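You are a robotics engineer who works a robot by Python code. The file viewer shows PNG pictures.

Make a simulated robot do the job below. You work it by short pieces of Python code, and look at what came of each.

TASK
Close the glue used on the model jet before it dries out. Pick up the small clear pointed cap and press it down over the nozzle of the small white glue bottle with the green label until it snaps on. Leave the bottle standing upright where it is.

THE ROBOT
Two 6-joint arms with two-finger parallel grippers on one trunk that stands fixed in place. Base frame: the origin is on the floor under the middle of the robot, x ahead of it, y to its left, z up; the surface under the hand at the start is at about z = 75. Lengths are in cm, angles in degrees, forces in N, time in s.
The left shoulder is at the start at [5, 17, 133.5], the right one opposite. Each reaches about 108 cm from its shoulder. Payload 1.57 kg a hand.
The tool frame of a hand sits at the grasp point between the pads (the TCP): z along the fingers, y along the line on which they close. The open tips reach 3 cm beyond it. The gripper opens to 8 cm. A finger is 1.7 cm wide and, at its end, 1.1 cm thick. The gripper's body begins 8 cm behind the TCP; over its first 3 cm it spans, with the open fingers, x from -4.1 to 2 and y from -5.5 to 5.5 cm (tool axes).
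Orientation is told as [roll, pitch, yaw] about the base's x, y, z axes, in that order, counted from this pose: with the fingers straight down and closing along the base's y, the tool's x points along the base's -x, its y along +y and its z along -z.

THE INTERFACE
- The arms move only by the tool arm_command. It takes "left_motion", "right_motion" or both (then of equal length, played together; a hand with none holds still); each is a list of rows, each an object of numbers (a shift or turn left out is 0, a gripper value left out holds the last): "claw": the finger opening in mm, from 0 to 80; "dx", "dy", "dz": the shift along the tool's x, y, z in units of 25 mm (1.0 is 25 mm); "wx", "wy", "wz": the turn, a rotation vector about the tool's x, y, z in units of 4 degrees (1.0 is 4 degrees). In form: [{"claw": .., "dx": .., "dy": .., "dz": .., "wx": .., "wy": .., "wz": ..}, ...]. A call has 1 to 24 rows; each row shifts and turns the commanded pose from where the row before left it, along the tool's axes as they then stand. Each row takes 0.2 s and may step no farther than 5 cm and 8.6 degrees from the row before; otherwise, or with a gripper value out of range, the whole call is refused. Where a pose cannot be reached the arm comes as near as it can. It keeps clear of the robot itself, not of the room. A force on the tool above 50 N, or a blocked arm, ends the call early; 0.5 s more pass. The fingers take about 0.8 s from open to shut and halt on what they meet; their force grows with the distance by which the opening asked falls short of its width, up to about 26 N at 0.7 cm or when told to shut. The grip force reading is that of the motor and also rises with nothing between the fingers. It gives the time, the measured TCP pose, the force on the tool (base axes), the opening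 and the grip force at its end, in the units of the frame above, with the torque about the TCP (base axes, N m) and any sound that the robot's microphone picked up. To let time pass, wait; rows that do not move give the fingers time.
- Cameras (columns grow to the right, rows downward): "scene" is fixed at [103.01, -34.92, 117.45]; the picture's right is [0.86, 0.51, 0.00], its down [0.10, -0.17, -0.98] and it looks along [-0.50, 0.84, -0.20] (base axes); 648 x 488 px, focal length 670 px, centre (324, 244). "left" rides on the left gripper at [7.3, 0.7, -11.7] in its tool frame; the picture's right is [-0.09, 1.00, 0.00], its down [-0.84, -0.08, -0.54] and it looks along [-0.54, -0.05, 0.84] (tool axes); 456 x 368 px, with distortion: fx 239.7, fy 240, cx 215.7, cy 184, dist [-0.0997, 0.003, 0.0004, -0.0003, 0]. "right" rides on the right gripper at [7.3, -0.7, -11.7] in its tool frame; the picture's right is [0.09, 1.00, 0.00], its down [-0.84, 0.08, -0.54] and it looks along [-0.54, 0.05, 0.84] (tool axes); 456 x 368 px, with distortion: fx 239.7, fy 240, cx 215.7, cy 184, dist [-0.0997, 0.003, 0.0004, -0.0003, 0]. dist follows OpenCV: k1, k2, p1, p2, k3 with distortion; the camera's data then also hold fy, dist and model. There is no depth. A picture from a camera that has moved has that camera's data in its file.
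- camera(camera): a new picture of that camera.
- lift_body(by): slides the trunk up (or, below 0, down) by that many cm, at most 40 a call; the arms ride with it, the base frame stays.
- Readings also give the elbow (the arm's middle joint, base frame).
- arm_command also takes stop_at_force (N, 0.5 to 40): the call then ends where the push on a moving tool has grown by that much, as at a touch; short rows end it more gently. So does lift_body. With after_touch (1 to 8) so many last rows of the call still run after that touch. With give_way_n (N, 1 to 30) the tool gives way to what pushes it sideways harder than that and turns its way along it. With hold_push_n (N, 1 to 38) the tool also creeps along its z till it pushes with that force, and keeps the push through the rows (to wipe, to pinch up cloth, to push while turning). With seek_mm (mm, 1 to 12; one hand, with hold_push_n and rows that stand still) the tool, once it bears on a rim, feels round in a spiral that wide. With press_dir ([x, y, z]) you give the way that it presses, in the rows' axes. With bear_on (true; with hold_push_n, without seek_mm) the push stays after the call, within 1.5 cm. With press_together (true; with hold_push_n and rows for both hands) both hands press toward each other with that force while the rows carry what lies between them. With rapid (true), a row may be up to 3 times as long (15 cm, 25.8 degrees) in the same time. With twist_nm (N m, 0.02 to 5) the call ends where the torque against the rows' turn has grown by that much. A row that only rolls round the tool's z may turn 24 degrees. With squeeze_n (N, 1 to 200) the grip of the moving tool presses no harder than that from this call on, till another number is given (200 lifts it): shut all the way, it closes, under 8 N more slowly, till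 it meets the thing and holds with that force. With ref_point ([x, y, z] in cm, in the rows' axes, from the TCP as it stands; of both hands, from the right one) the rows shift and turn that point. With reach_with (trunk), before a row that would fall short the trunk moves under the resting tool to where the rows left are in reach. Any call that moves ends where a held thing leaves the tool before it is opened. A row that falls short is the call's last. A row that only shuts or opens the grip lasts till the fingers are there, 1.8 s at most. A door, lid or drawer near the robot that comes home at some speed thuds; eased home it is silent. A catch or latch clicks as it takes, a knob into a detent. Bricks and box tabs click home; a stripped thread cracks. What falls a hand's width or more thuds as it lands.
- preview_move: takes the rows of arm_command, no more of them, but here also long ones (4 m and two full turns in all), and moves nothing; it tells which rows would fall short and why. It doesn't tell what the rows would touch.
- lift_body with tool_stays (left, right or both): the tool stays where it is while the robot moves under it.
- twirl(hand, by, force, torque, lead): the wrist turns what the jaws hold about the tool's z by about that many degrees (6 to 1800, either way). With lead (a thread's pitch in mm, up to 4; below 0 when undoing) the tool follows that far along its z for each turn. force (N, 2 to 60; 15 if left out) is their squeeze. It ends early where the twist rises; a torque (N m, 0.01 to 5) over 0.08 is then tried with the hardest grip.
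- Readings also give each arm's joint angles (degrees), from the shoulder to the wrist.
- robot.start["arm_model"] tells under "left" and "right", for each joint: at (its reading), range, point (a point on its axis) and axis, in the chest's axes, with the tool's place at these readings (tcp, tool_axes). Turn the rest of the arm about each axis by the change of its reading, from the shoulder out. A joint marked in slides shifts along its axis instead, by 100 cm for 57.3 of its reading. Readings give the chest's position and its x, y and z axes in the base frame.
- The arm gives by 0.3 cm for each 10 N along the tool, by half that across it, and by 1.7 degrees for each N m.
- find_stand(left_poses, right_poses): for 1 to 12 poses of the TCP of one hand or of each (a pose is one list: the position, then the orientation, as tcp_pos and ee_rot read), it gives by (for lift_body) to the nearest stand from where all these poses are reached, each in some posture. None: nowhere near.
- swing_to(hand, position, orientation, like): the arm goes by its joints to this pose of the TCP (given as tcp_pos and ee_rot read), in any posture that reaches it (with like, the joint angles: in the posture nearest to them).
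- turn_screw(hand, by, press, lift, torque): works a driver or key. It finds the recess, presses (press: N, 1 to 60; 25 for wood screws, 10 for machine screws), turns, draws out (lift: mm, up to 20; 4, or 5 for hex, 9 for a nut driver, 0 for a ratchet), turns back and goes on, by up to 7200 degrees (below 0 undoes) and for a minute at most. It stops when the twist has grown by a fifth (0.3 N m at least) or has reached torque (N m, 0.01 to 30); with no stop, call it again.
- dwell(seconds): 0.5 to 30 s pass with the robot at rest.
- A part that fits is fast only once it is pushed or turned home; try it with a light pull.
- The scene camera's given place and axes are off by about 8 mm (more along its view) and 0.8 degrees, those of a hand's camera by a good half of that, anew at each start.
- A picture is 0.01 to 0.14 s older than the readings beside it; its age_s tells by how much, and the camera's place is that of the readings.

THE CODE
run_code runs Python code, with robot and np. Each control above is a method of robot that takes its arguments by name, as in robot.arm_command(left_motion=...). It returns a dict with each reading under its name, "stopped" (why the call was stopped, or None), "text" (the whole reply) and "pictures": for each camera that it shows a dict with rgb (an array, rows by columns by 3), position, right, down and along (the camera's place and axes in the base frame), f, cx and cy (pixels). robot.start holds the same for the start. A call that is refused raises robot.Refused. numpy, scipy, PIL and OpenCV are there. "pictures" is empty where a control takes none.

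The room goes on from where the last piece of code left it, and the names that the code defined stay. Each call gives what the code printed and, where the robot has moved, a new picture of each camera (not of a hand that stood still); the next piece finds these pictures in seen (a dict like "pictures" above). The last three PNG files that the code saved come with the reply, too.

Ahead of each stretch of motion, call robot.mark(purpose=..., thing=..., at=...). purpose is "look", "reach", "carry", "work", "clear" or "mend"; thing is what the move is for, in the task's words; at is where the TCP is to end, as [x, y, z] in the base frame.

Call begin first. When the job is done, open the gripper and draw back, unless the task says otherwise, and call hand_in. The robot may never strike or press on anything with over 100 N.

Request:
begin()

```text
The code runs in /workdir/runs/start0.
time: 0.0
left_tcp_pos: [79.29, 16.94, 111.29]
left_ee_rot: [0.0, -0.1, 0.0]
left_ft_force: [-0.3, 0.6, 0.6]
left_torque: [0.03, -0.01, 0.01]
left_grip_width: 7.99
left_grip_force: 0.1
left_joint angles: [0.0, 0.0, 10.5, 9.0, -0.1, -89.8, 0.1]
left_elbow: [69.12, 17.01, 133.44]
right_tcp_pos: [69.87, 3.9, 111.25]
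right_ee_rot: [0.1, 0.1, 0.0]
right_ft_force: [0.9, 0.8, -0.9]
right_torque: [-0.03, -0.02, 0.03]
right_grip_width: 7.99
right_grip_force: 0.1
right_joint angles: [-17.9, 0.0, 7.1, 8.9, 0.0, -90.0, 17.9]
right_elbow: [60.01, 0.73, 133.27]
trunk travel left (down, up): [-84.0, 13.0]
chest position: [0.24, 0.04, 133.39]
chest axes: [[1.0, 0.0, -0.0016], [0.0, 1.0, -0.0003], [0.0016, 0.0003, 1.0]]
at 0 s; pictures: scene, right, left
```

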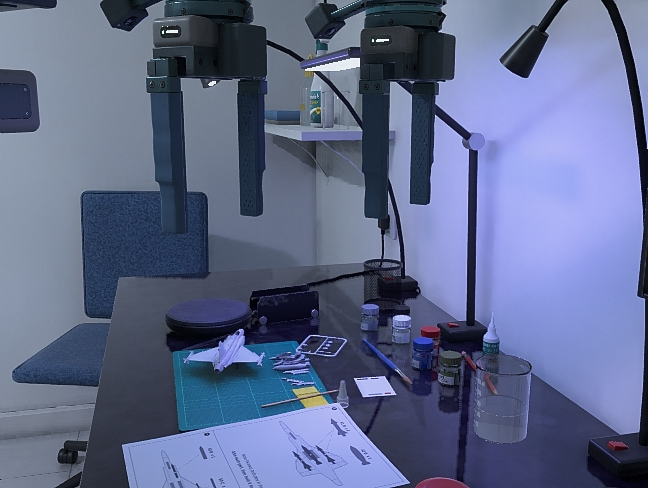

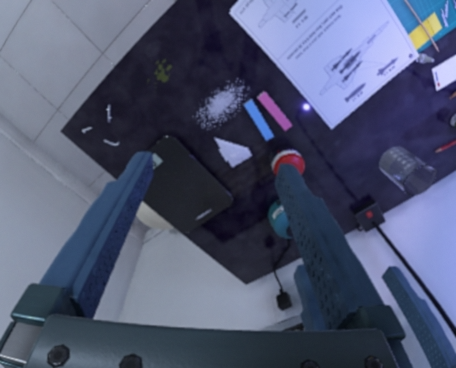

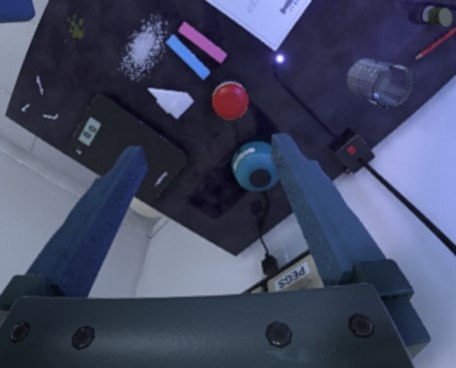

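```python
from PIL import Image
import cv2
S=robot.start
print(S.keys())
for k,v in S['pictures'].items():
    print(k,{a:(b if a!='rgb' else b.shape) for a,b in v.items()})
print(S['arm_model'])
def crop(p,box,s,name,gain=1.0):
    a=p['rgb'][box[1]:box[3],box[0]:box[2]]
    a=np.clip(255*(a/255.)**(1/gain),0,255).astype(np.uint8)
    a=cv2.resize(a,None,fx=s,fy=s,interpolation=cv2.INTER_CUBIC)
    Image.fromarray(a).save(name)
P=S['pictures']
crop(P['scene'],(280,280,560,460),4,'a.png',1.3)
crop(P['scene'],(0,0,648,488),2,'b.png',1.3)
crop(P['right'],(300,0,456,200),5,'c.png',1.3)
```

```text
dict_keys(['stopped', 'text', 'time', 'left_tcp_pos', 'left_ee_rot', 'left_ft_force', 'left_torque', 'left_grip_width', 'left_grip_force', 'left_joint angles', 'left_elbow', 'right_tcp_pos', 'right_ee_rot', 'right_ft_force', 'right_torque', 'right_grip_width', 'right_grip_force', 'right_joint angles', 'right_elbow', 'trunk travel left (down, up)', 'chest position', 'chest axes', 'pictures', 'arm_model'])
scene {'position': array([103.01, -34.92, 117.45]), 'right': array([0.8621, 0.5067, 0.    ]), 'down': array([ 0.1005, -0.1709, -0.9802]), 'along': array([-0.4967,  0.845 , -0.1982]), 'f': 670.4, 'cx': 324.0, 'cy': 244.0, 'age_s': 0.04, 'rgb': (488, 648, 3)}
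right {'position': array([ 62.5 ,   3.28, 123.12]), 'right': array([-0.0925,  0.9958, -0.0017]), 'down': array([0.8379, 0.0787, 0.5401]), 'along': array([ 0.5379,  0.0485, -0.8416]), 'f': 239.7, 'cx': 215.7, 'cy': 184.0, 'fy': 240.0, 'dist': array([-0.0997,  0.003 ,  0.0004, -0.0003,  0.    ]), 'model': 'radial', 'age_s': 0.014, 'rgb': (368, 456, 3)}
left {'position': array([ 71.87,  17.68, 123.03]), 'right': array([ 9.040e-02,  9.959e-01, -7.000e-04]), 'down': array([ 0.8361, -0.0755,  0.5433]), 'along': array([ 0.5411, -0.0496, -0.8395]), 'f': 239.7, 'cx': 215.7, 'cy': 184.0, 'fy': 240.0, 'dist': array([-0.0997,  0.003 ,  0.0004, -0.0003,  0.    ]), 'model': 'radial', 'age_s': 0.034, 'rgb': (368, 456, 3)}
{'left': {'at': [-0.01, 0.0, 10.51, 9.04, -0.05, -89.84, 0.05], 'range': [[-107.0, 107.0], [0.0, 0.0], [0.0, 14.0], [0.0, 14.0], [-164.0, 164.0], [-115.0, 115.0], [-172.0, 172.0]], 'point': [[4.8, 16.96, -10.91], [4.78, 16.96, 0.09], [51.13, 16.95, 0.16], [68.91, 16.94, 0.19], [68.91, 16.94, 0.19], [78.91, 16.94, 0.21], [78.94, 16.95, -6.29]], 'axis': [[-0.0016, -0.0003, 1.0], [0.0, 0.0, 0.0], [1.0, -0.0002, 0.0017], [1.0, -0.0002, 0.0017], [-1.0, 0.0002, -0.0017], [-0.0002, -1.0, -0.0012], [-0.0045, -0.0012, 1.0]], 'slides': [False, False, True, True, False, False, False], 'tcp': [79.01, 16.97, -21.79], 'tool_axes': [[-1.0, -0.0007, -0.0045], [-0.0007, 1.0, 0.0012], [0.0045, 0.0012, -1.0]]}, 'right': {'at': [-17.87, 0.01, 7.12, 8.88, -0.01, -89.97, 17.87], 'range': [[-107.0, 107.0], [0.0, 0.0], [0.0, 14.0], [0.0, 14.0], [-164.0, 164.0], [-115.0, 115.0], [-172.0, 172.0]], 'point': [[4.8, -17.04, -10.93], [4.78, -17.04, 0.07], [43.26, -4.64, 0.14], [59.91, 0.73, 0.17], [59.91, 0.73, 0.17], [69.43, 3.8, 0.19], [69.44, 3.8, -6.31]], 'axis': [[0.0016, 0.0003, -1.0], [0.0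, 0.0, 0.0], [0.9518, 0.3069, 0.0017], [0.9518, 0.3069, 0.0017], [0.9518, 0.3069, 0.0017], [0.3069, -0.9518, 0.0005], [0.0023, 0.0003, -1.0]], 'slides': [False, False, True, True, False, False, False], 'tcp': [69.48, 3.81, -21.81], 'tool_axes': [[-1.0, 0.0, -0.0023], [0.0, 1.0, 0.0003], [0.0023, 0.0003, -1.0]]}}
at 0 s; pictures: a.png, b.png, c.png
```

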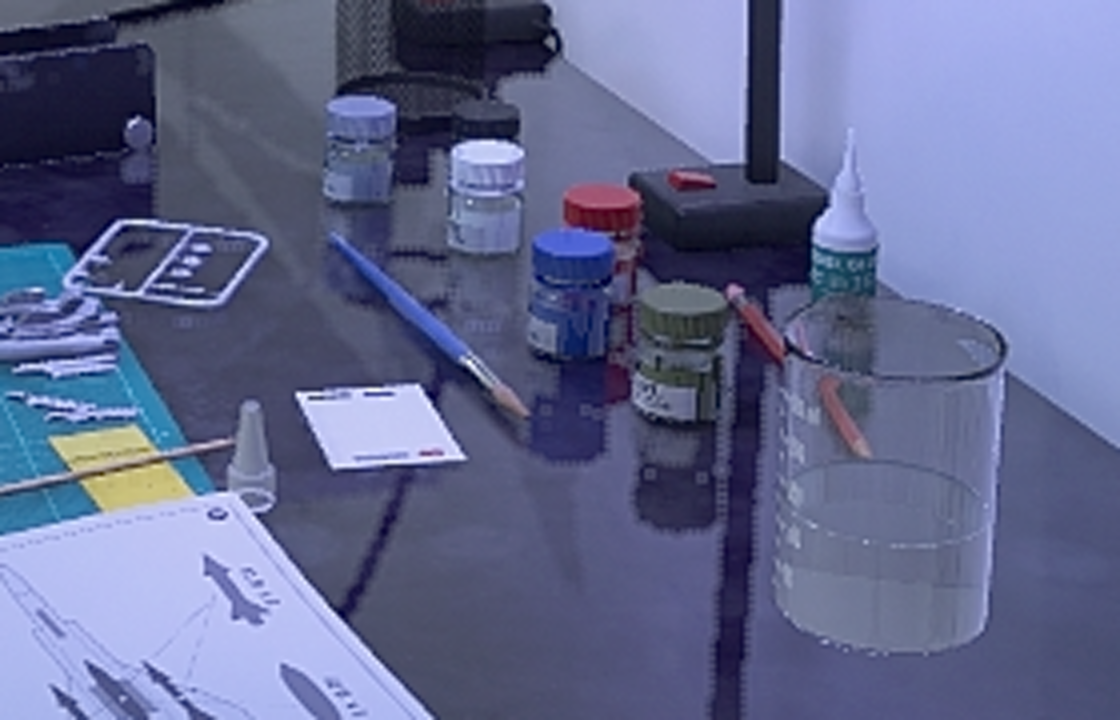

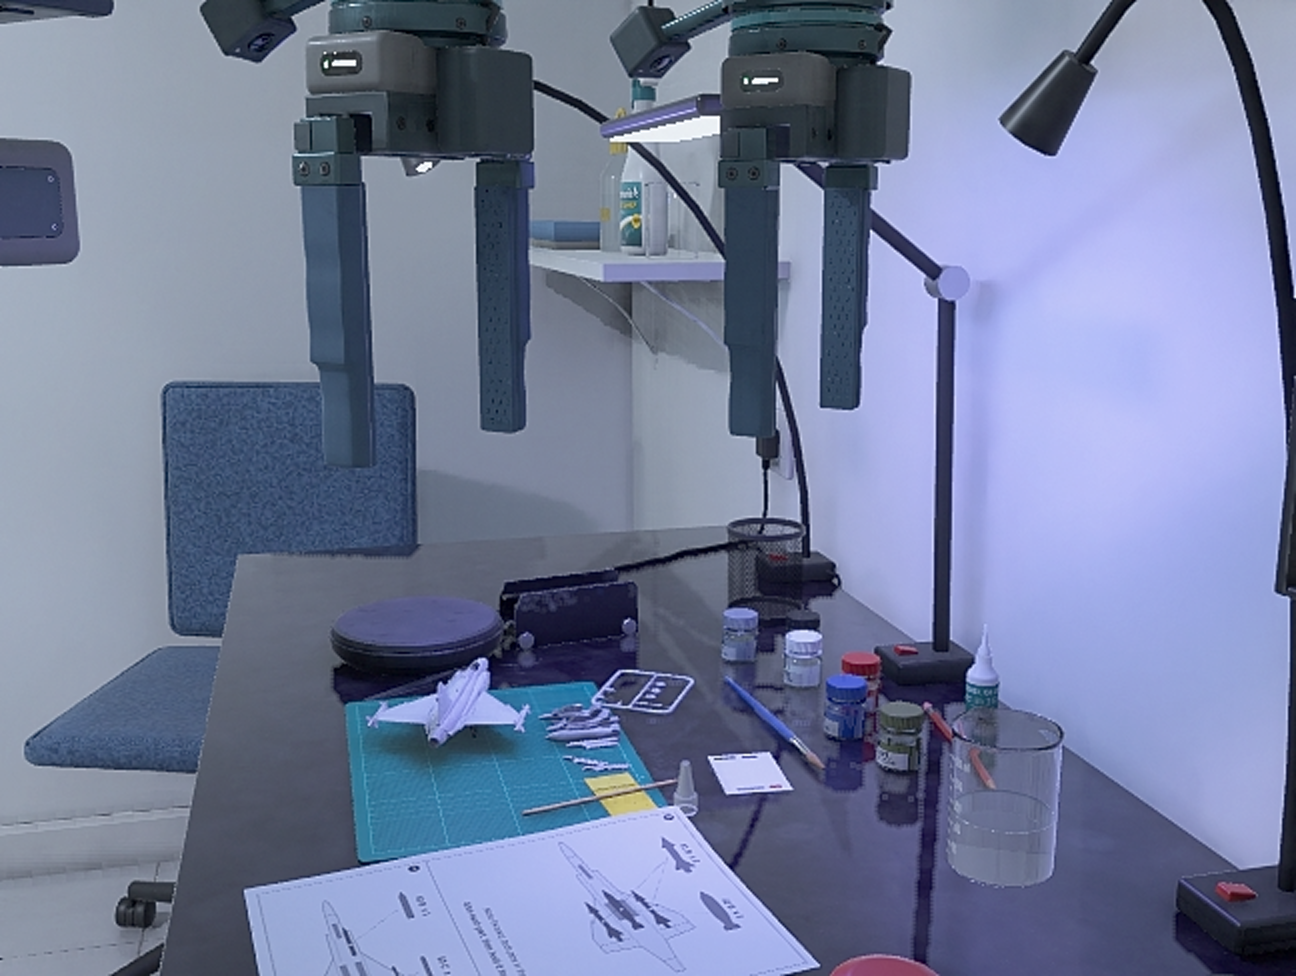

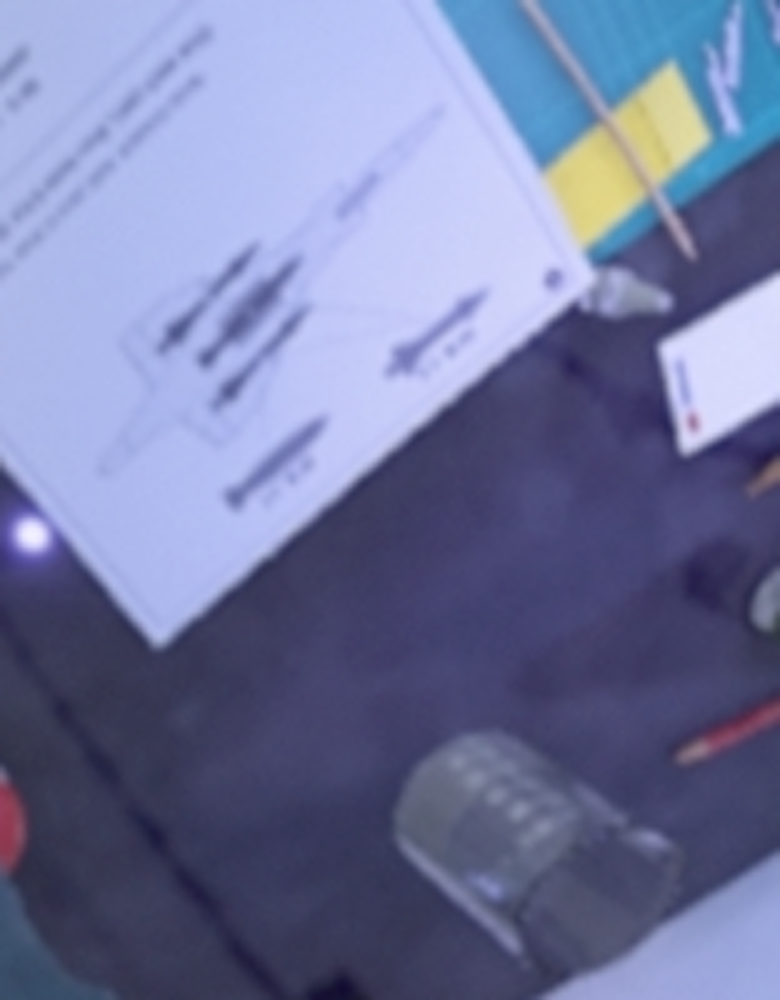

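```python
np.set_printoptions(precision=2,suppress=True)
def ray(p,u,v):
    if 'dist' in p:
        K=np.array([[p['f'],0,p['cx']],[0,p['fy'],p['cy']],[0,0,1.]])
        x,y=cv2.undistortPointsIter(np.array([[[u,v]]],float),K,np.array(p['dist']),None,None,(3,100,1e-9))[0,0]
    else:
        x,y=(u-p['cx'])/p['f'],(v-p['cy'])/p['f']
    d=p['right']*x+p['down']*y+p['along']
    return np.array(p['position']),d/np.linalg.norm(d)
def onz(p,u,v,z=75):
    o,d=ray(p,u,v); return o+d*(z-o[2])/d[2]
def proj(p,X):
    X=np.atleast_2d(np.array(X,float))-p['position']
    c=np.stack([X@p['right'],X@p['down'],X@p['along']],1)
    K=np.array([[p['f'],0,p['cx']],[0,p.get('fy',p['f']),p['cy']],[0,0,1.]])
    return cv2.projectPoints(c,np.zeros(3),np.zeros(3),K,np.array(p.get('dist',np.zeros(5))))[0][:,0]
def tri(*obs):
    A=np.zeros((3,3));b=np.zeros(3);R=[ray(*o) for o in obs]
    for o,d in R:
        M=np.eye(3)-np.outer(d,d);A+=M;b+=M@o
    X=np.linalg.solve(A,b)
    return X,[round(float(np.linalg.norm(np.cross(X-o,d))),2) for o,d in R]
sc,pr,pl=P['scene'],P['right'],P['left']
A=lambda x,y:(280+x/4,280+y/4)
C=lambda x,y:(300+x/5,y/5)
print('cap tip',tri((sc,*A(250,402)),(pr,*C(668,303))))
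print('cap base',onz(sc,*A(253,502)),onz(pr,*C(603,288)))
print('paper corner',tri((sc,*A(232,492)),(pr,*C(597,280))))
print('card c1',tri((sc,*A(333,468)),(pr,*C(660,343))))
print('card c2',tri((sc,*A(467,460)),(pr,*C(683,455))))
print('pencil tip',tri((sc,*A(868,458)),(pr,*C(675,760)),(pl,414,58)))
print('beaker',onz(sc,*A(882,612)))
for n,(x,y) in dict(green=(678,405),blue=(571,345),white=(484,242),lblue=(358,195),bottle=(843,335),lampbase=(740,235),pencil_end=(735,295)).items(): print(n,onz(sc,*A(x,y)))
print('lamp2',onz(sc,620,465), tri((sc,617,445),(pl,352,150),(pr,370,214)))
for uv in [(119,278),(82,488),(420,295),(540,375),(620,430)]: print('edge',onz(sc,*uv))
crop(P['scene'],(460,300,530,400),10,'a.png',1.3)
crop(P['scene'],(320,370,370,415),18,'b.png',1.3)
crop(P['left'],(300,0,456,200),5,'c.png',1.3)
```

```text
cap tip (array([60.27, 42.63, 79.88]), [0.18, 0.18])
cap base [59.25 45.07 75.  ] [60.05 43.5  75.  ]
paper corner (array([60.03, 41.79, 76.78]), [0.17, 0.17])
card c1 (array([61.64, 46.3 , 76.24]), [0.25, 0.25])
card c2 (array([65.55, 49.56, 76.22]), [0.17, 0.17])
pencil tip (array([77.98, 55.42, 76.9 ]), [0.76, 0.5, 1.22])
beaker [81.42 48.29 75.  ]
green [69.51 61.38 75.  ]
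blue [63.44 65.14 75.  ]
white [55.06 75.   75.  ]
lblue [46.94 78.12 75.  ]
bottle [72.95 72.03 75.  ]
lampbase [65.04 81.99 75.  ]
pencil_end [67.44 74.28 75.  ]
lamp2 [96.26 47.52 75.  ] (array([95.56, 44.79, 78.67]), [0.41, 0.92, 0.56])
edge [-26.31  81.75  75.  ]
edge [44.01 10.97 75.  ]
edge [ 46.11 105.85  75.  ]
edge [81.3  71.26 75.  ]
edge [95.05 57.29 75.  ]
at 0 s; pictures: a.png, b.png, c.png
```

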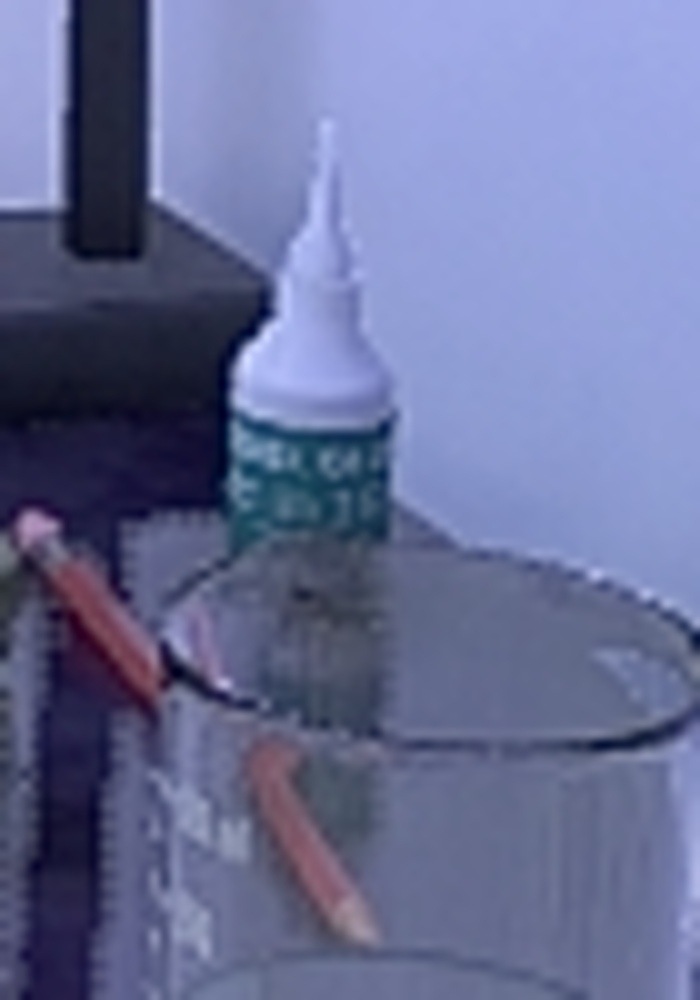

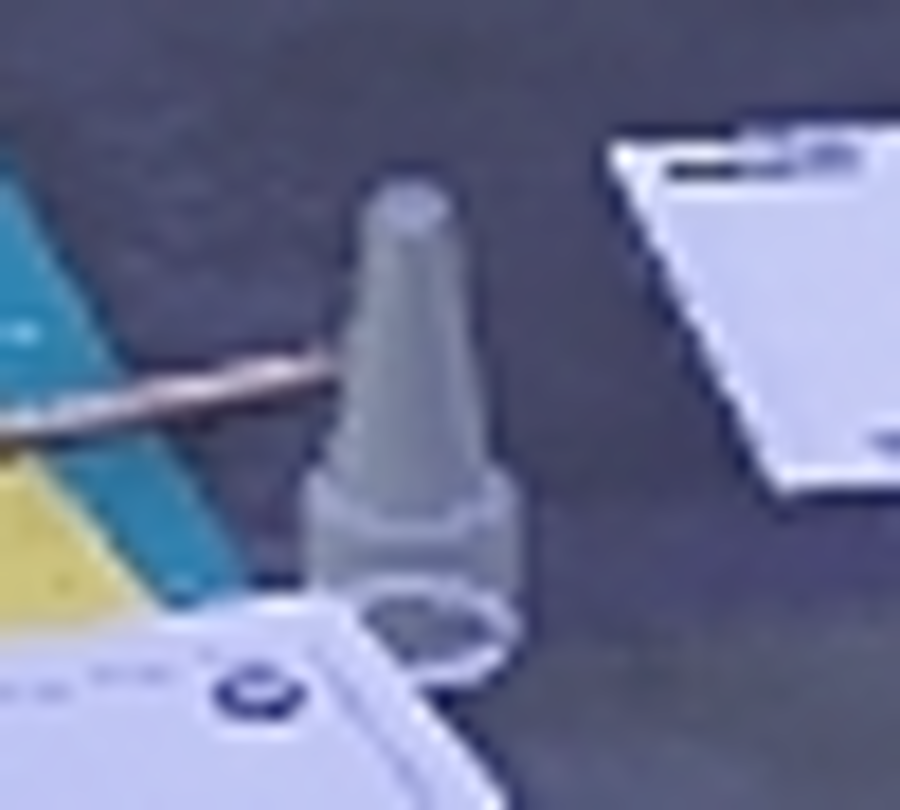

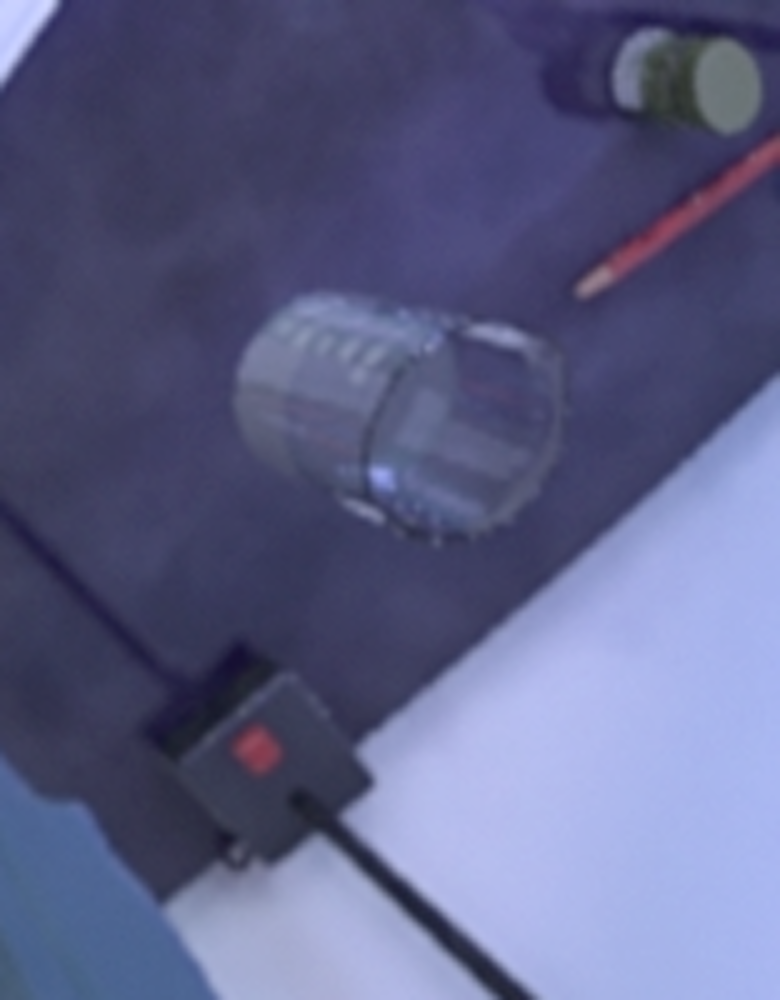

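```python
from scipy.spatial.transform import Rotation as Rot, Slerp
R0=np.diag([-1.,1,-1])
def Rof(rpy): return Rot.from_euler('xyz',rpy,degrees=True).as_matrix()@R0
def rows_from(poses,claws=None):
    rows=[]
    for i in range(1,len(poses)):
        (p0,Ra),(p1,Rb)=poses[i-1],poses[i]
        d=Ra.T@(np.array(p1)-np.array(p0))/2.5
        w=Rot.from_matrix(Ra.T@Rb).as_rotvec(degrees=True)/4
        r=dict(dx=float(d[0]),dy=float(d[1]),dz=float(d[2]),wx=float(w[0]),wy=float(w[1]),wz=float(w[2]))
        if claws is not None: r['claw']=float(claws[i-1])
        rows.append(r)
    return rows
def line(p0,r0,p1,r1,n,ease=True):
    sl=Slerp([0,1],Rot.from_matrix([Rof(r0),Rof(r1)]))
    t=np.linspace(0,1,n+1)
    if ease: t=0.5*t+0.5*(0.5-0.5*np.cos(np.pi*t))
    t=np.clip(t,0,1)
    return [(np.array(p0)*(1-s)+np.array(p1)*s,sl(s).as_matrix()) for s in t]
L=rows_from(line(S['left_tcp_pos'],S['left_ee_rot'],[60,43,90],[0,0,40],12))
Rr=rows_from(line(S['right_tcp_pos'],S['right_ee_rot'],[50,-10,90],[0,0,0],12))
print(robot.preview_move(left_motion=L,right_motion=Rr)['text'])
print(robot.preview_move(left_motion=[dict(dz=0.4)]*12)['text'])
print(robot.find_stand(left_poses=[[60,43,79,0,0,40]])['text'])
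print(robot.find_stand(left_poses=[[73.5,70,86,0,0,45]])['text'])
print(robot.find_stand(left_poses=[[73,72,86,0,0,45]])['text'])
print('salt',onz(pr,222,105),'under right',proj(pr,[69.9,3.9,75]))
print('corners',onz(pr,62,131),onz(pr,246,283),onz(pl,5,116),onz(pl,237,256))
print('back edge',onz(pl,380,147),onz(pl,456,75),onz(pr,456,170))
def onplane(p,u,v,n,c):
    o,d=ray(p,u,v);n=np.array(n,float);return o+d*(c-o@n)/(d@n)
print('lamp2 head',onplane(sc,525,52,[1,-1,0],96-46),onplane(sc,505,70,[1,-1,0],96-46))
print('lamp1 joint',onplane(sc,474,141,[1,-1,0],66-82),onplane(sc,305,68,[1,-1,0],66-82))
```

```text
left hand would fall short: row 1, 2, 3, 4, 5, 6, 7, 8, 9, 10, 11, 12 (row 1: the arm can't take that pose from this posture; short by 1.8 cm and 2.0 degrees; no clear posture reaches the last pose from here; with reach_with the robot looks for a place from which the rows are in reach)
right hand would fall short: row 1, 2, 3, 4, 5, 6, 7, 8, 9, 10, 11, 12 (row 1: the arm can't take that pose from this posture; short by 1.5 cm and 0.0 degrees; no clear posture reaches the last pose from here; with reach_with the robot looks for a place from which the rows are in reach)
left hand would fall short: row 1, 2, 3, 4, 5, 6, 7, 8, 9, 10, 11, 12 (row 1: the arm can't take that pose from this posture; short by 1.0 cm and 0.0 degrees; no clear posture reaches the last pose from here; with reach_with the robot looks for a place from which the rows are in reach)
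by: None
by: None
by: None
salt [74.58  5.58 75.  ] under right [[215.76  79.69]]
corners [ 82.69 -28.68  75.  ] [131.24  19.71  75.  ] [ 80.83 -29.85  75.  ] [128.97  18.88  75.  ]
back edge [96.18 53.11 75.  ] [80.06 67.93 75.  ] [83.01 68.25 75.  ]
lamp2 head [ 85.13  35.13 122.98] [ 83.63  33.63 121.21]
lamp1 joint [ 65.32  81.32 111.83] [ 43.78  59.78 123.85]
at 0 s; pictures: scene
```

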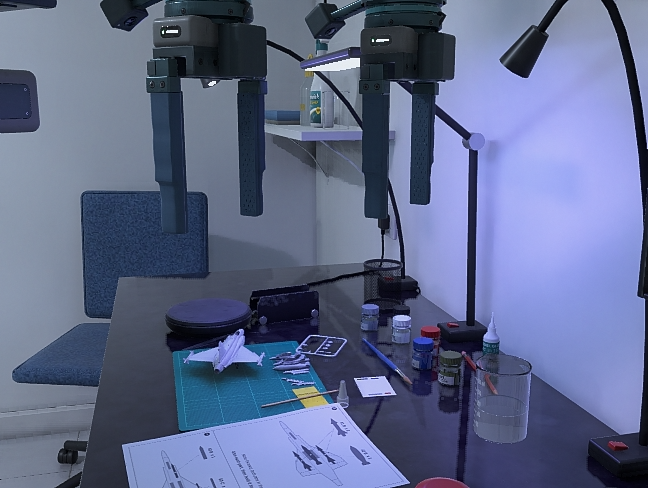

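```python
z0=111.29
for tgt in ([60,43,z0],[73.5,70,z0],[73,72,z0]):
    L=rows_from(line(S['left_tcp_pos'],S['left_ee_rot'],tgt,[0,0,40],20))
    Rr=rows_from(line(S['right_tcp_pos'],S['right_ee_rot'],[50,-10,111.25],[0,0,0],20))
    print(robot.preview_move(left_motion=L,right_motion=Rr))
for z in (111.29,106.29,101.29,81.29,80.29,79.29,78.29):
    print(z,robot.find_stand(left_poses=[[60,43,z,0,0,40]]))
try:
    print(robot.preview_move(left_motion=[dict(dz=0.4)]*12,reach_with='trunk'))
except Exception as e: print(e)
print([m for m in dir(robot) if not m.startswith('_')])
```

```text
{'stopped': None, 'text': 'every row is in reach', 'every row is in reach': '', 'pictures': {}}
{'stopped': None, 'text': 'every row is in reach', 'every row is in reach': '', 'pictures': {}}
{'stopped': None, 'text': 'every row is in reach', 'every row is in reach': '', 'pictures': {}}
111.29 {'stopped': None, 'text': 'by: None', 'by': None, 'pictures': {}}
106.29 {'stopped': None, 'text': 'by: None', 'by': None, 'pictures': {}}
101.29 {'stopped': None, 'text': 'by: None', 'by': None, 'pictures': {}}
81.29 {'stopped': None, 'text': 'by: None', 'by': None, 'pictures': {}}
80.29 {'stopped': None, 'text': 'by: None', 'by': None, 'pictures': {}}
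79.29 {'stopped': None, 'text': 'by: None', 'by': None, 'pictures': {}}
78.29 {'stopped': None, 'text': 'by: None', 'by': None, 'pictures': {}}
{'stopped': None, 'text': "left hand would fall short: row 1, 2, 3, 4, 5, 6, 7, 8, 9, 10, 11, 12 (row 1: the arm can't take that pose from this posture; short by 1.0 cm and 0.0 degrees; no clear posture reaches the last pose from here; with reach_with the robot looks for a place from which the rows are in reach)", 'left hand would fall short': "row 1, 2, 3, 4, 5, 6, 7, 8, 9, 10, 11, 12 (row 1: the arm can't take that pose from this posture; short by 1.0 cm and 0.0 degrees; no clear posture reaches the last pose from here; with reach_with the robot looks for a place from which the rows are in reach)", 'pictures': {}}
['Refused', 'start']
at 0 s; pictures: scene
```

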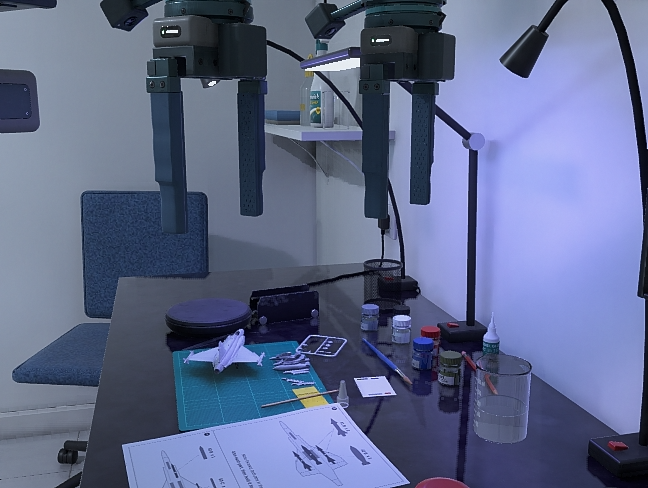

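```python
n=13
L=rows_from(line(S['left_tcp_pos'],[0,0,0],[60.1,43.2,S['left_tcp_pos'][2]],[0,0,45],n),np.linspace(80,34,n+1)[1:])
Rr=rows_from(line(S['right_tcp_pos'],[0,0,0],[58,-16,S['right_tcp_pos'][2]],[0,0,0],n))
print(robot.preview_move(left_motion=L,right_motion=Rr)['text'])
robot.mark(purpose='reach',thing='small clear pointed cap',at=[60.1,43.2,78.6])
r1=robot.arm_command(left_motion=L,right_motion=Rr)
print(r1['text'])
```

```text
every row is in reach
time: 3.1
left_tcp_pos: [62.45, 40.01, 111.48]
left_ee_rot: [7.9, -0.7, 41.5]
left_ft_force: [4.6, -5.6, 2.0]
left_torque: [0.69, 0.59, 0.01]
left_grip_width: 3.41
left_grip_force: 0.0
left_joint angles: [19.1, 0.0, 7.2, 5.8, -7.4, -92.4, 22.3]
left_elbow: [54.83, 34.3, 133.23]
right_tcp_pos: [59.0, -14.25, 111.13]
right_ee_rot: [0.1, 0.1, 0.1]
right_ft_force: [0.9, -0.7, 0.2]
right_torque: [0.03, 0.02, -0.04]
right_grip_width: 7.99
right_grip_force: 0.1
right_joint angles: [-2.8, 0.0, 3.1, 4.8, -0.1, -90.0, 2.7]
right_elbow: [48.64, -14.7, 133.86]
left joints allow a turn about the tool's z of: [190.0, -150.0]
right joints allow a turn about the tool's z of: [170.0, -170.0]
trunk travel left (down, up): [-83.9, 13.1]
chest position: [0.25, -0.01, 133.38]
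chest axes: [[1.0, 0.0013, -0.0021], [-0.0013, 1.0, 0.0004], [0.0021, -0.0004, 1.0]]
stops so far: 1, the hardest at 58 N
stopped in row 13 (left hand): the force on the tool passed its limit at 58 N (the readings are from after the stop); the commanded pose is now the measured one
at 3 s; hardest force stop 58 N; pictures: scene, right, left
```

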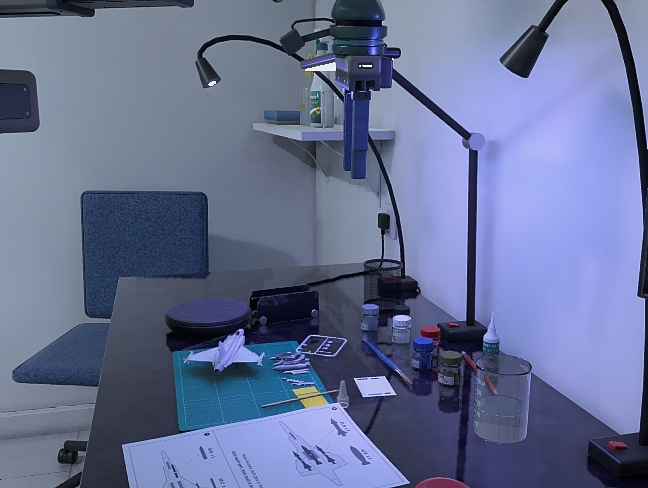

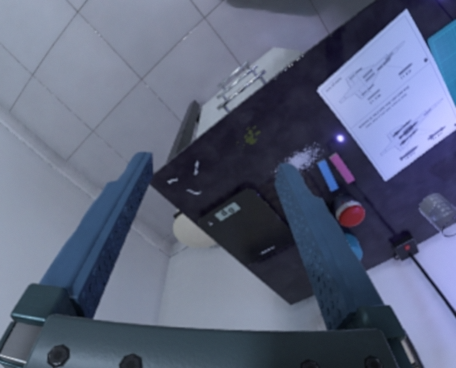

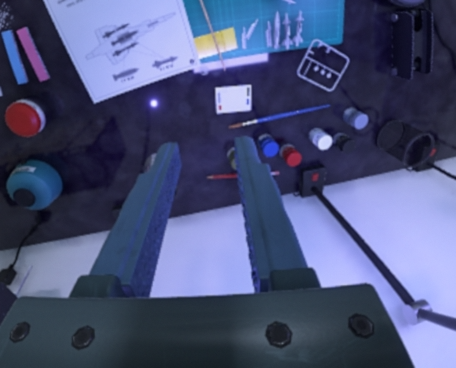

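```python
P1=dict(seen)
crop(P1['scene'],(260,0,500,190),5,'a.png',1.4)
crop(P1['right'],(100,0,400,220),4,'b.png',1.3)
crop(P1['left'],(120,0,360,220),5,'c.png',1.3)
for uv in [(305,66),(398,52),(360,52),(395,72)]:
    print(uv,[onz(sc,*uv,z) for z in (123.5,124.2,125)])
```

```text
(305, 66) [array([ 49.6 ,  50.49, 123.5 ]), array([ 43.42,  60.37, 124.2 ]), array([ 36.36,  71.66, 125.  ])]
(398, 52) [array([ 71.46,  34.72, 123.5 ]), array([ 67.81,  42.77, 124.2 ]), array([ 63.64,  51.98, 125.  ])]
(360, 52) [array([ 67.88,  32.61, 123.5 ]), array([ 63.82,  40.42, 124.2 ]), array([ 59.17,  49.35, 125.  ])]
(395, 72) [array([ 54.05,  72.1 , 123.5 ]), array([ 48.39,  84.48, 124.2 ]), array([ 41.91,  98.63, 125.  ])]
at 3 s; pictures: a.png, b.png, c.png
```

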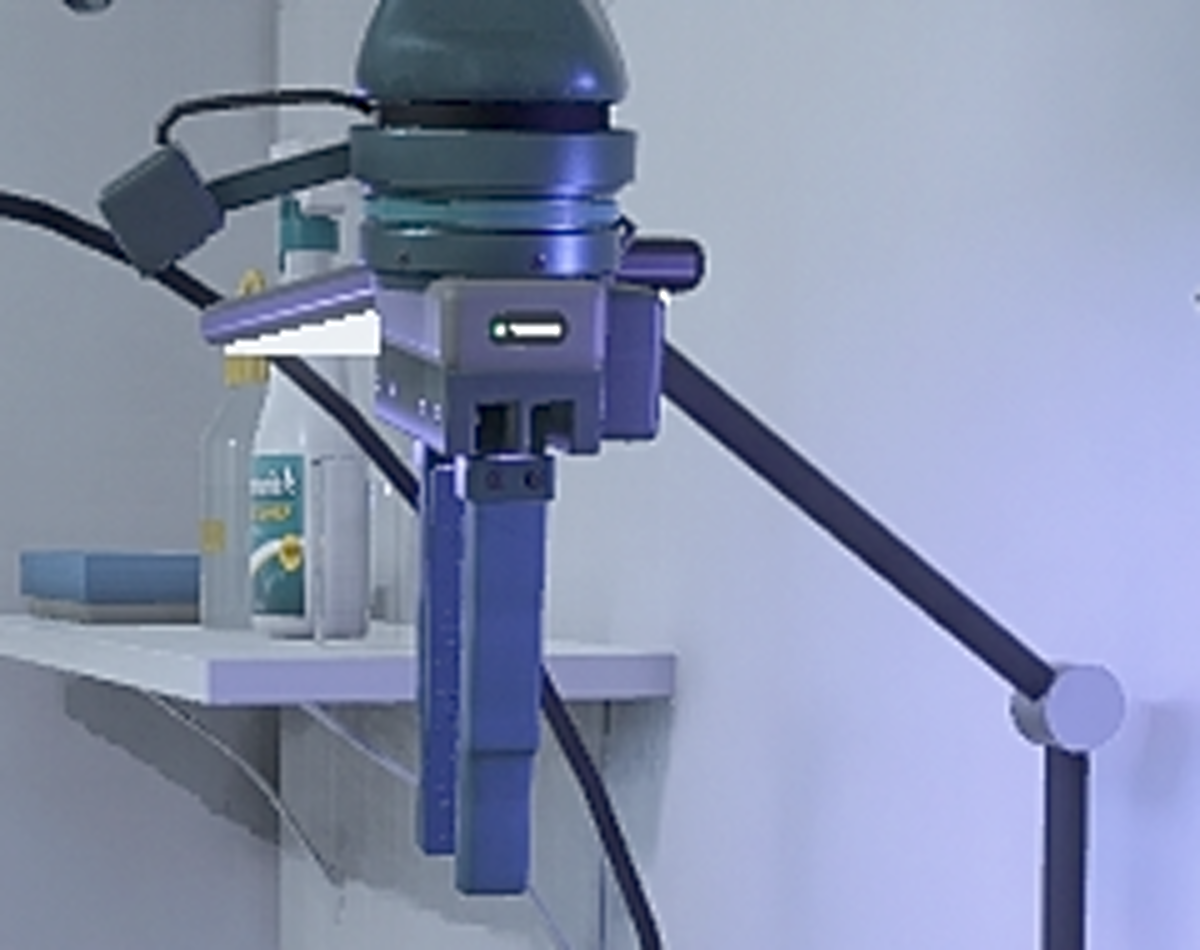

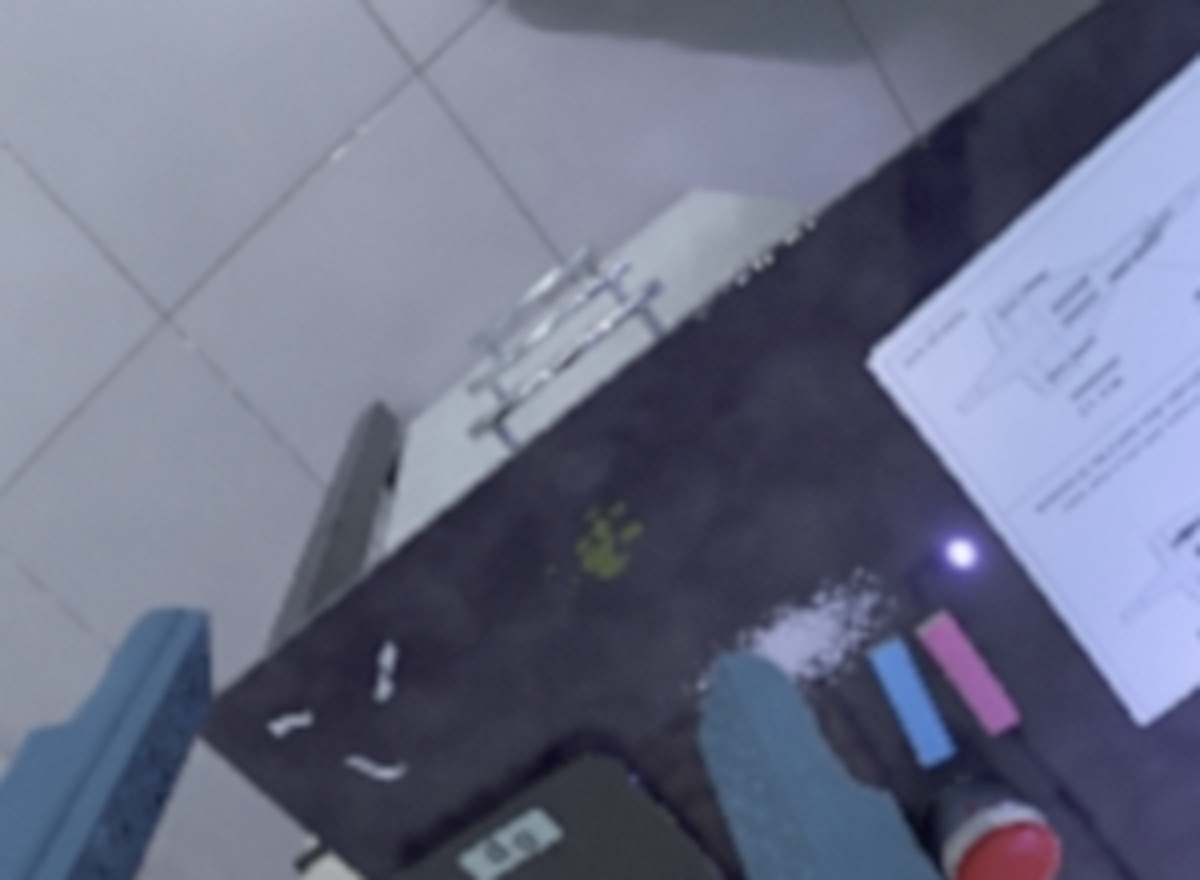

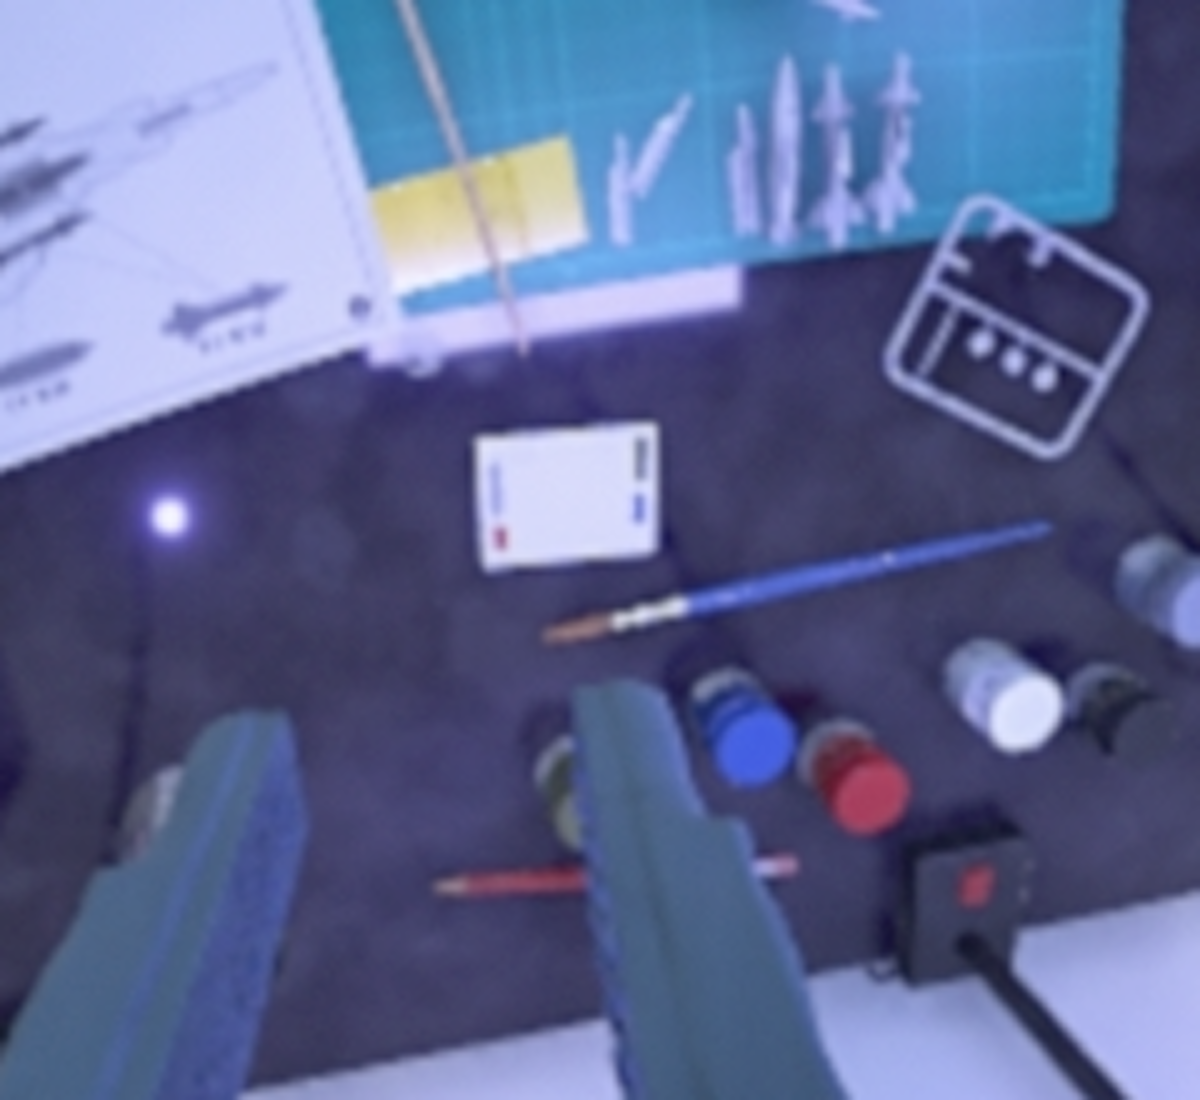

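```python
l1,r1p,s1=P1['left'],P1['right'],P1['scene']
C1=lambda x,y:(120+x/5,y/5)
for uv in [(370,365),(742,303),(740,265),(385,240)]:
    print('lamp mirror',onz(l1,*C1(*uv),2*75.5-123.5))
print('edge',onz(r1p,100+203/4,715/4,75.5),onz(r1p,100+600/4,385/4,75.5),onz(r1p,100+920/4,137/4,75.5))
print('card c1',tri((sc,*A(333,468)),(pr,*C(660,343)),(l1,*C1(474,437))))
print('card c2',tri((sc,*A(467,460)),(pr,*C(683,455)),(l1,*C1(484,573))))
print('pencil tip',tri((sc,*A(868,458)),(pr,*C(675,760)),(pl,415,59),(l1,*C1(433,887))))
print('blue top',tri((sc,*A(572,241)),(l1,*C1(752,745))))
print('red top',tri((sc,*A(602,194)),(l1,*C1(868,795))))
print('back edge',onz(l1,*C1(250,1092),75.5),onz(l1,*C1(600,1020),75.5),onz(l1,*C1(1200,895),75.5))
d=np.abs(s1['rgb'].astype(int)-sc['rgb'].astype(int)).max(2)
Image.fromarray(np.clip(d*4,0,255).astype(np.uint8)).save('a.png')
```

```text
lamp mirror [64.44 45.99 27.5 ]
lamp mirror [44.25 66.35 27.5 ]
lamp mirror [42.34 64.42 27.5 ]
lamp mirror [56.74 42.06 27.5 ]
edge [ 82.04 -27.62  75.5 ] [61.37 -7.58 75.5 ] [48.79  4.93 75.5 ]
card c1 (array([61.52, 45.17, 76.83]), [0.82, 0.26, 0.93])
card c2 (array([65.41, 48.56, 76.66]), [0.67, 0.27, 0.8])
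pencil tip (array([77.93, 55.02, 77.09]), [0.91, 0.58, 0.89, 0.61])
blue top (array([64.31, 60.62, 80.81]), [0.84, 0.84])
red top (array([63.17, 66.69, 80.77]), [0.87, 0.87])
back edge [93.06 54.15 75.5 ] [80.15 67.11 75.5 ] [56.48 91.26 75.5 ]
at 3 s; pictures: a.png
```

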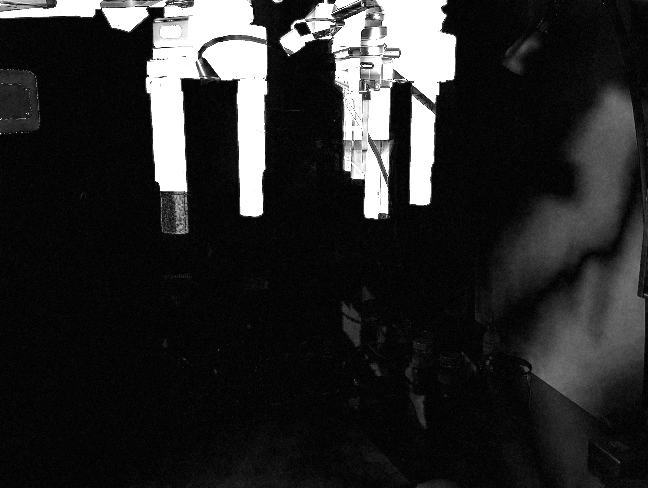

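```python
n=6
L=rows_from(line(r1['left_tcp_pos'],r1['left_ee_rot'],[67.5,32.5,111.27],[0,0,45],n))
print(robot.preview_move(left_motion=L)['text'])
robot.mark(purpose='mend',thing='back off from the desk lamp',at=[67.5,32.5,111.3])
r2=robot.arm_command(left_motion=L)
print(r2['text'])
```

```text
every row is in reach
time: 4.0
left_tcp_pos: [64.48, 37.11, 111.31]
left_ee_rot: [2.2, -0.1, 42.9]
left_ft_force: [-0.9, 0.6, 0.4]
left_torque: [-0.01, 0.0, 0.0]
left_grip_width: 3.41
left_grip_force: 0.1
left_joint angles: [17.9, 0.0, 7.3, 5.9, -2.0, -90.7, 24.9]
left_elbow: [55.66, 33.18, 133.5]
left hand out of reach, approached as far as the arm can: row 3 (row 3: the arm can't take that pose from this posture; short by 1.0 cm and 1.0 degrees)
right_tcp_pos: [58.98, -14.47, 111.33]
right_ee_rot: [0.1, 0.1, 0.0]
right_ft_force: [0.4, 0.9, 0.5]
right_torque: [-0.01, -0.05, -0.03]
right_grip_width: 7.99
right_grip_force: 0.2
right_joint angles: [-2.6, 0.0, 3.2, 4.8, 0.0, -90.0, 2.6]
right_elbow: [48.77, -14.98, 133.31]
left joints allow a turn about the tool's z of: [190.0, -140.0]
trunk travel left (down, up): [-83.9, 13.1]
chest position: [0.2, 0.03, 133.34]
chest axes: [[1.0, 0.0001, -0.0013], [-0.0001, 1.0, -0.0003], [0.0013, 0.0003, 1.0]]
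stops so far: 1, the hardest at 58 N
at 4 s; pictures: scene, left
```

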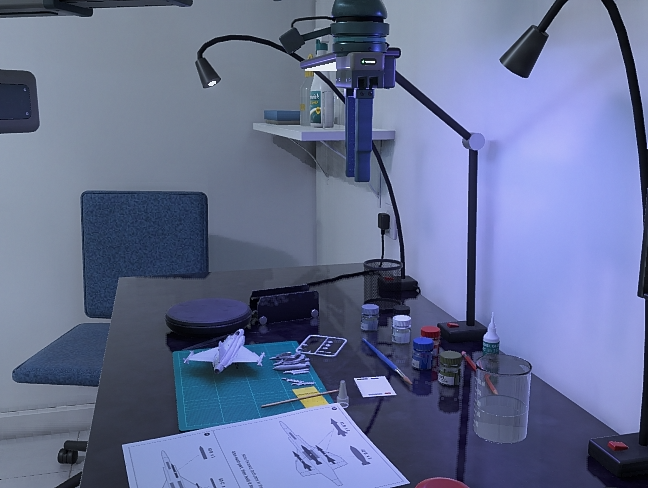

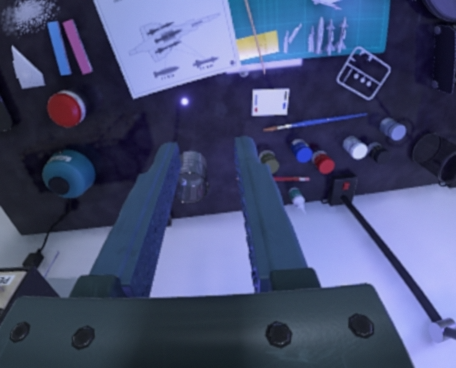

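```python
P2=dict(seen); l2=P2['left']
for dz in (0,0.1,-0.1,0.2,-0.2,0.3,-0.3,0.8,-0.8):
    print(dz*2.5,robot.preview_move(left_motion=[dict(dz=dz)])['text'][:130])
L=rows_from(line(r2['left_tcp_pos'],r2['left_ee_rot'],[67.5,32.5,111.28],[0,0,45],4))
print(robot.preview_move(left_motion=L)['text'])
crop(l2,(200,40,360,230),6,'c.png',1.3)
```

```text
0.0 every row is in reach
0.25 every row is in reach
-0.25 every row is in reach
0.5 left hand would fall short: row 1 (row 1: the arm can't take that pose from this posture; short by 0.5 cm and 0.0 degrees; no clea
-0.5 left hand would fall short: row 1 (row 1: the arm can't take that pose from this posture; short by 0.5 cm and 0.0 degrees; no clea
0.75 left hand would fall short: row 1 (row 1: the arm can't take that pose from this posture; short by 0.7 cm and 0.0 degrees; no clea
-0.75 left hand would fall short: row 1 (row 1: the arm can't take that pose from this posture; short by 0.8 cm and 0.0 degrees; no clea
2.0 left hand would fall short: row 1 (row 1: the arm can't take that pose from this posture; short by 2.0 cm and 0.0 degrees; no clea
-2.0 left hand would fall short: row 1 (row 1: the arm can't take that pose from this posture; short by 2.0 cm and 0.0 degrees; no clea
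every row is in reach
at 4 s; pictures: scene, c.png
```

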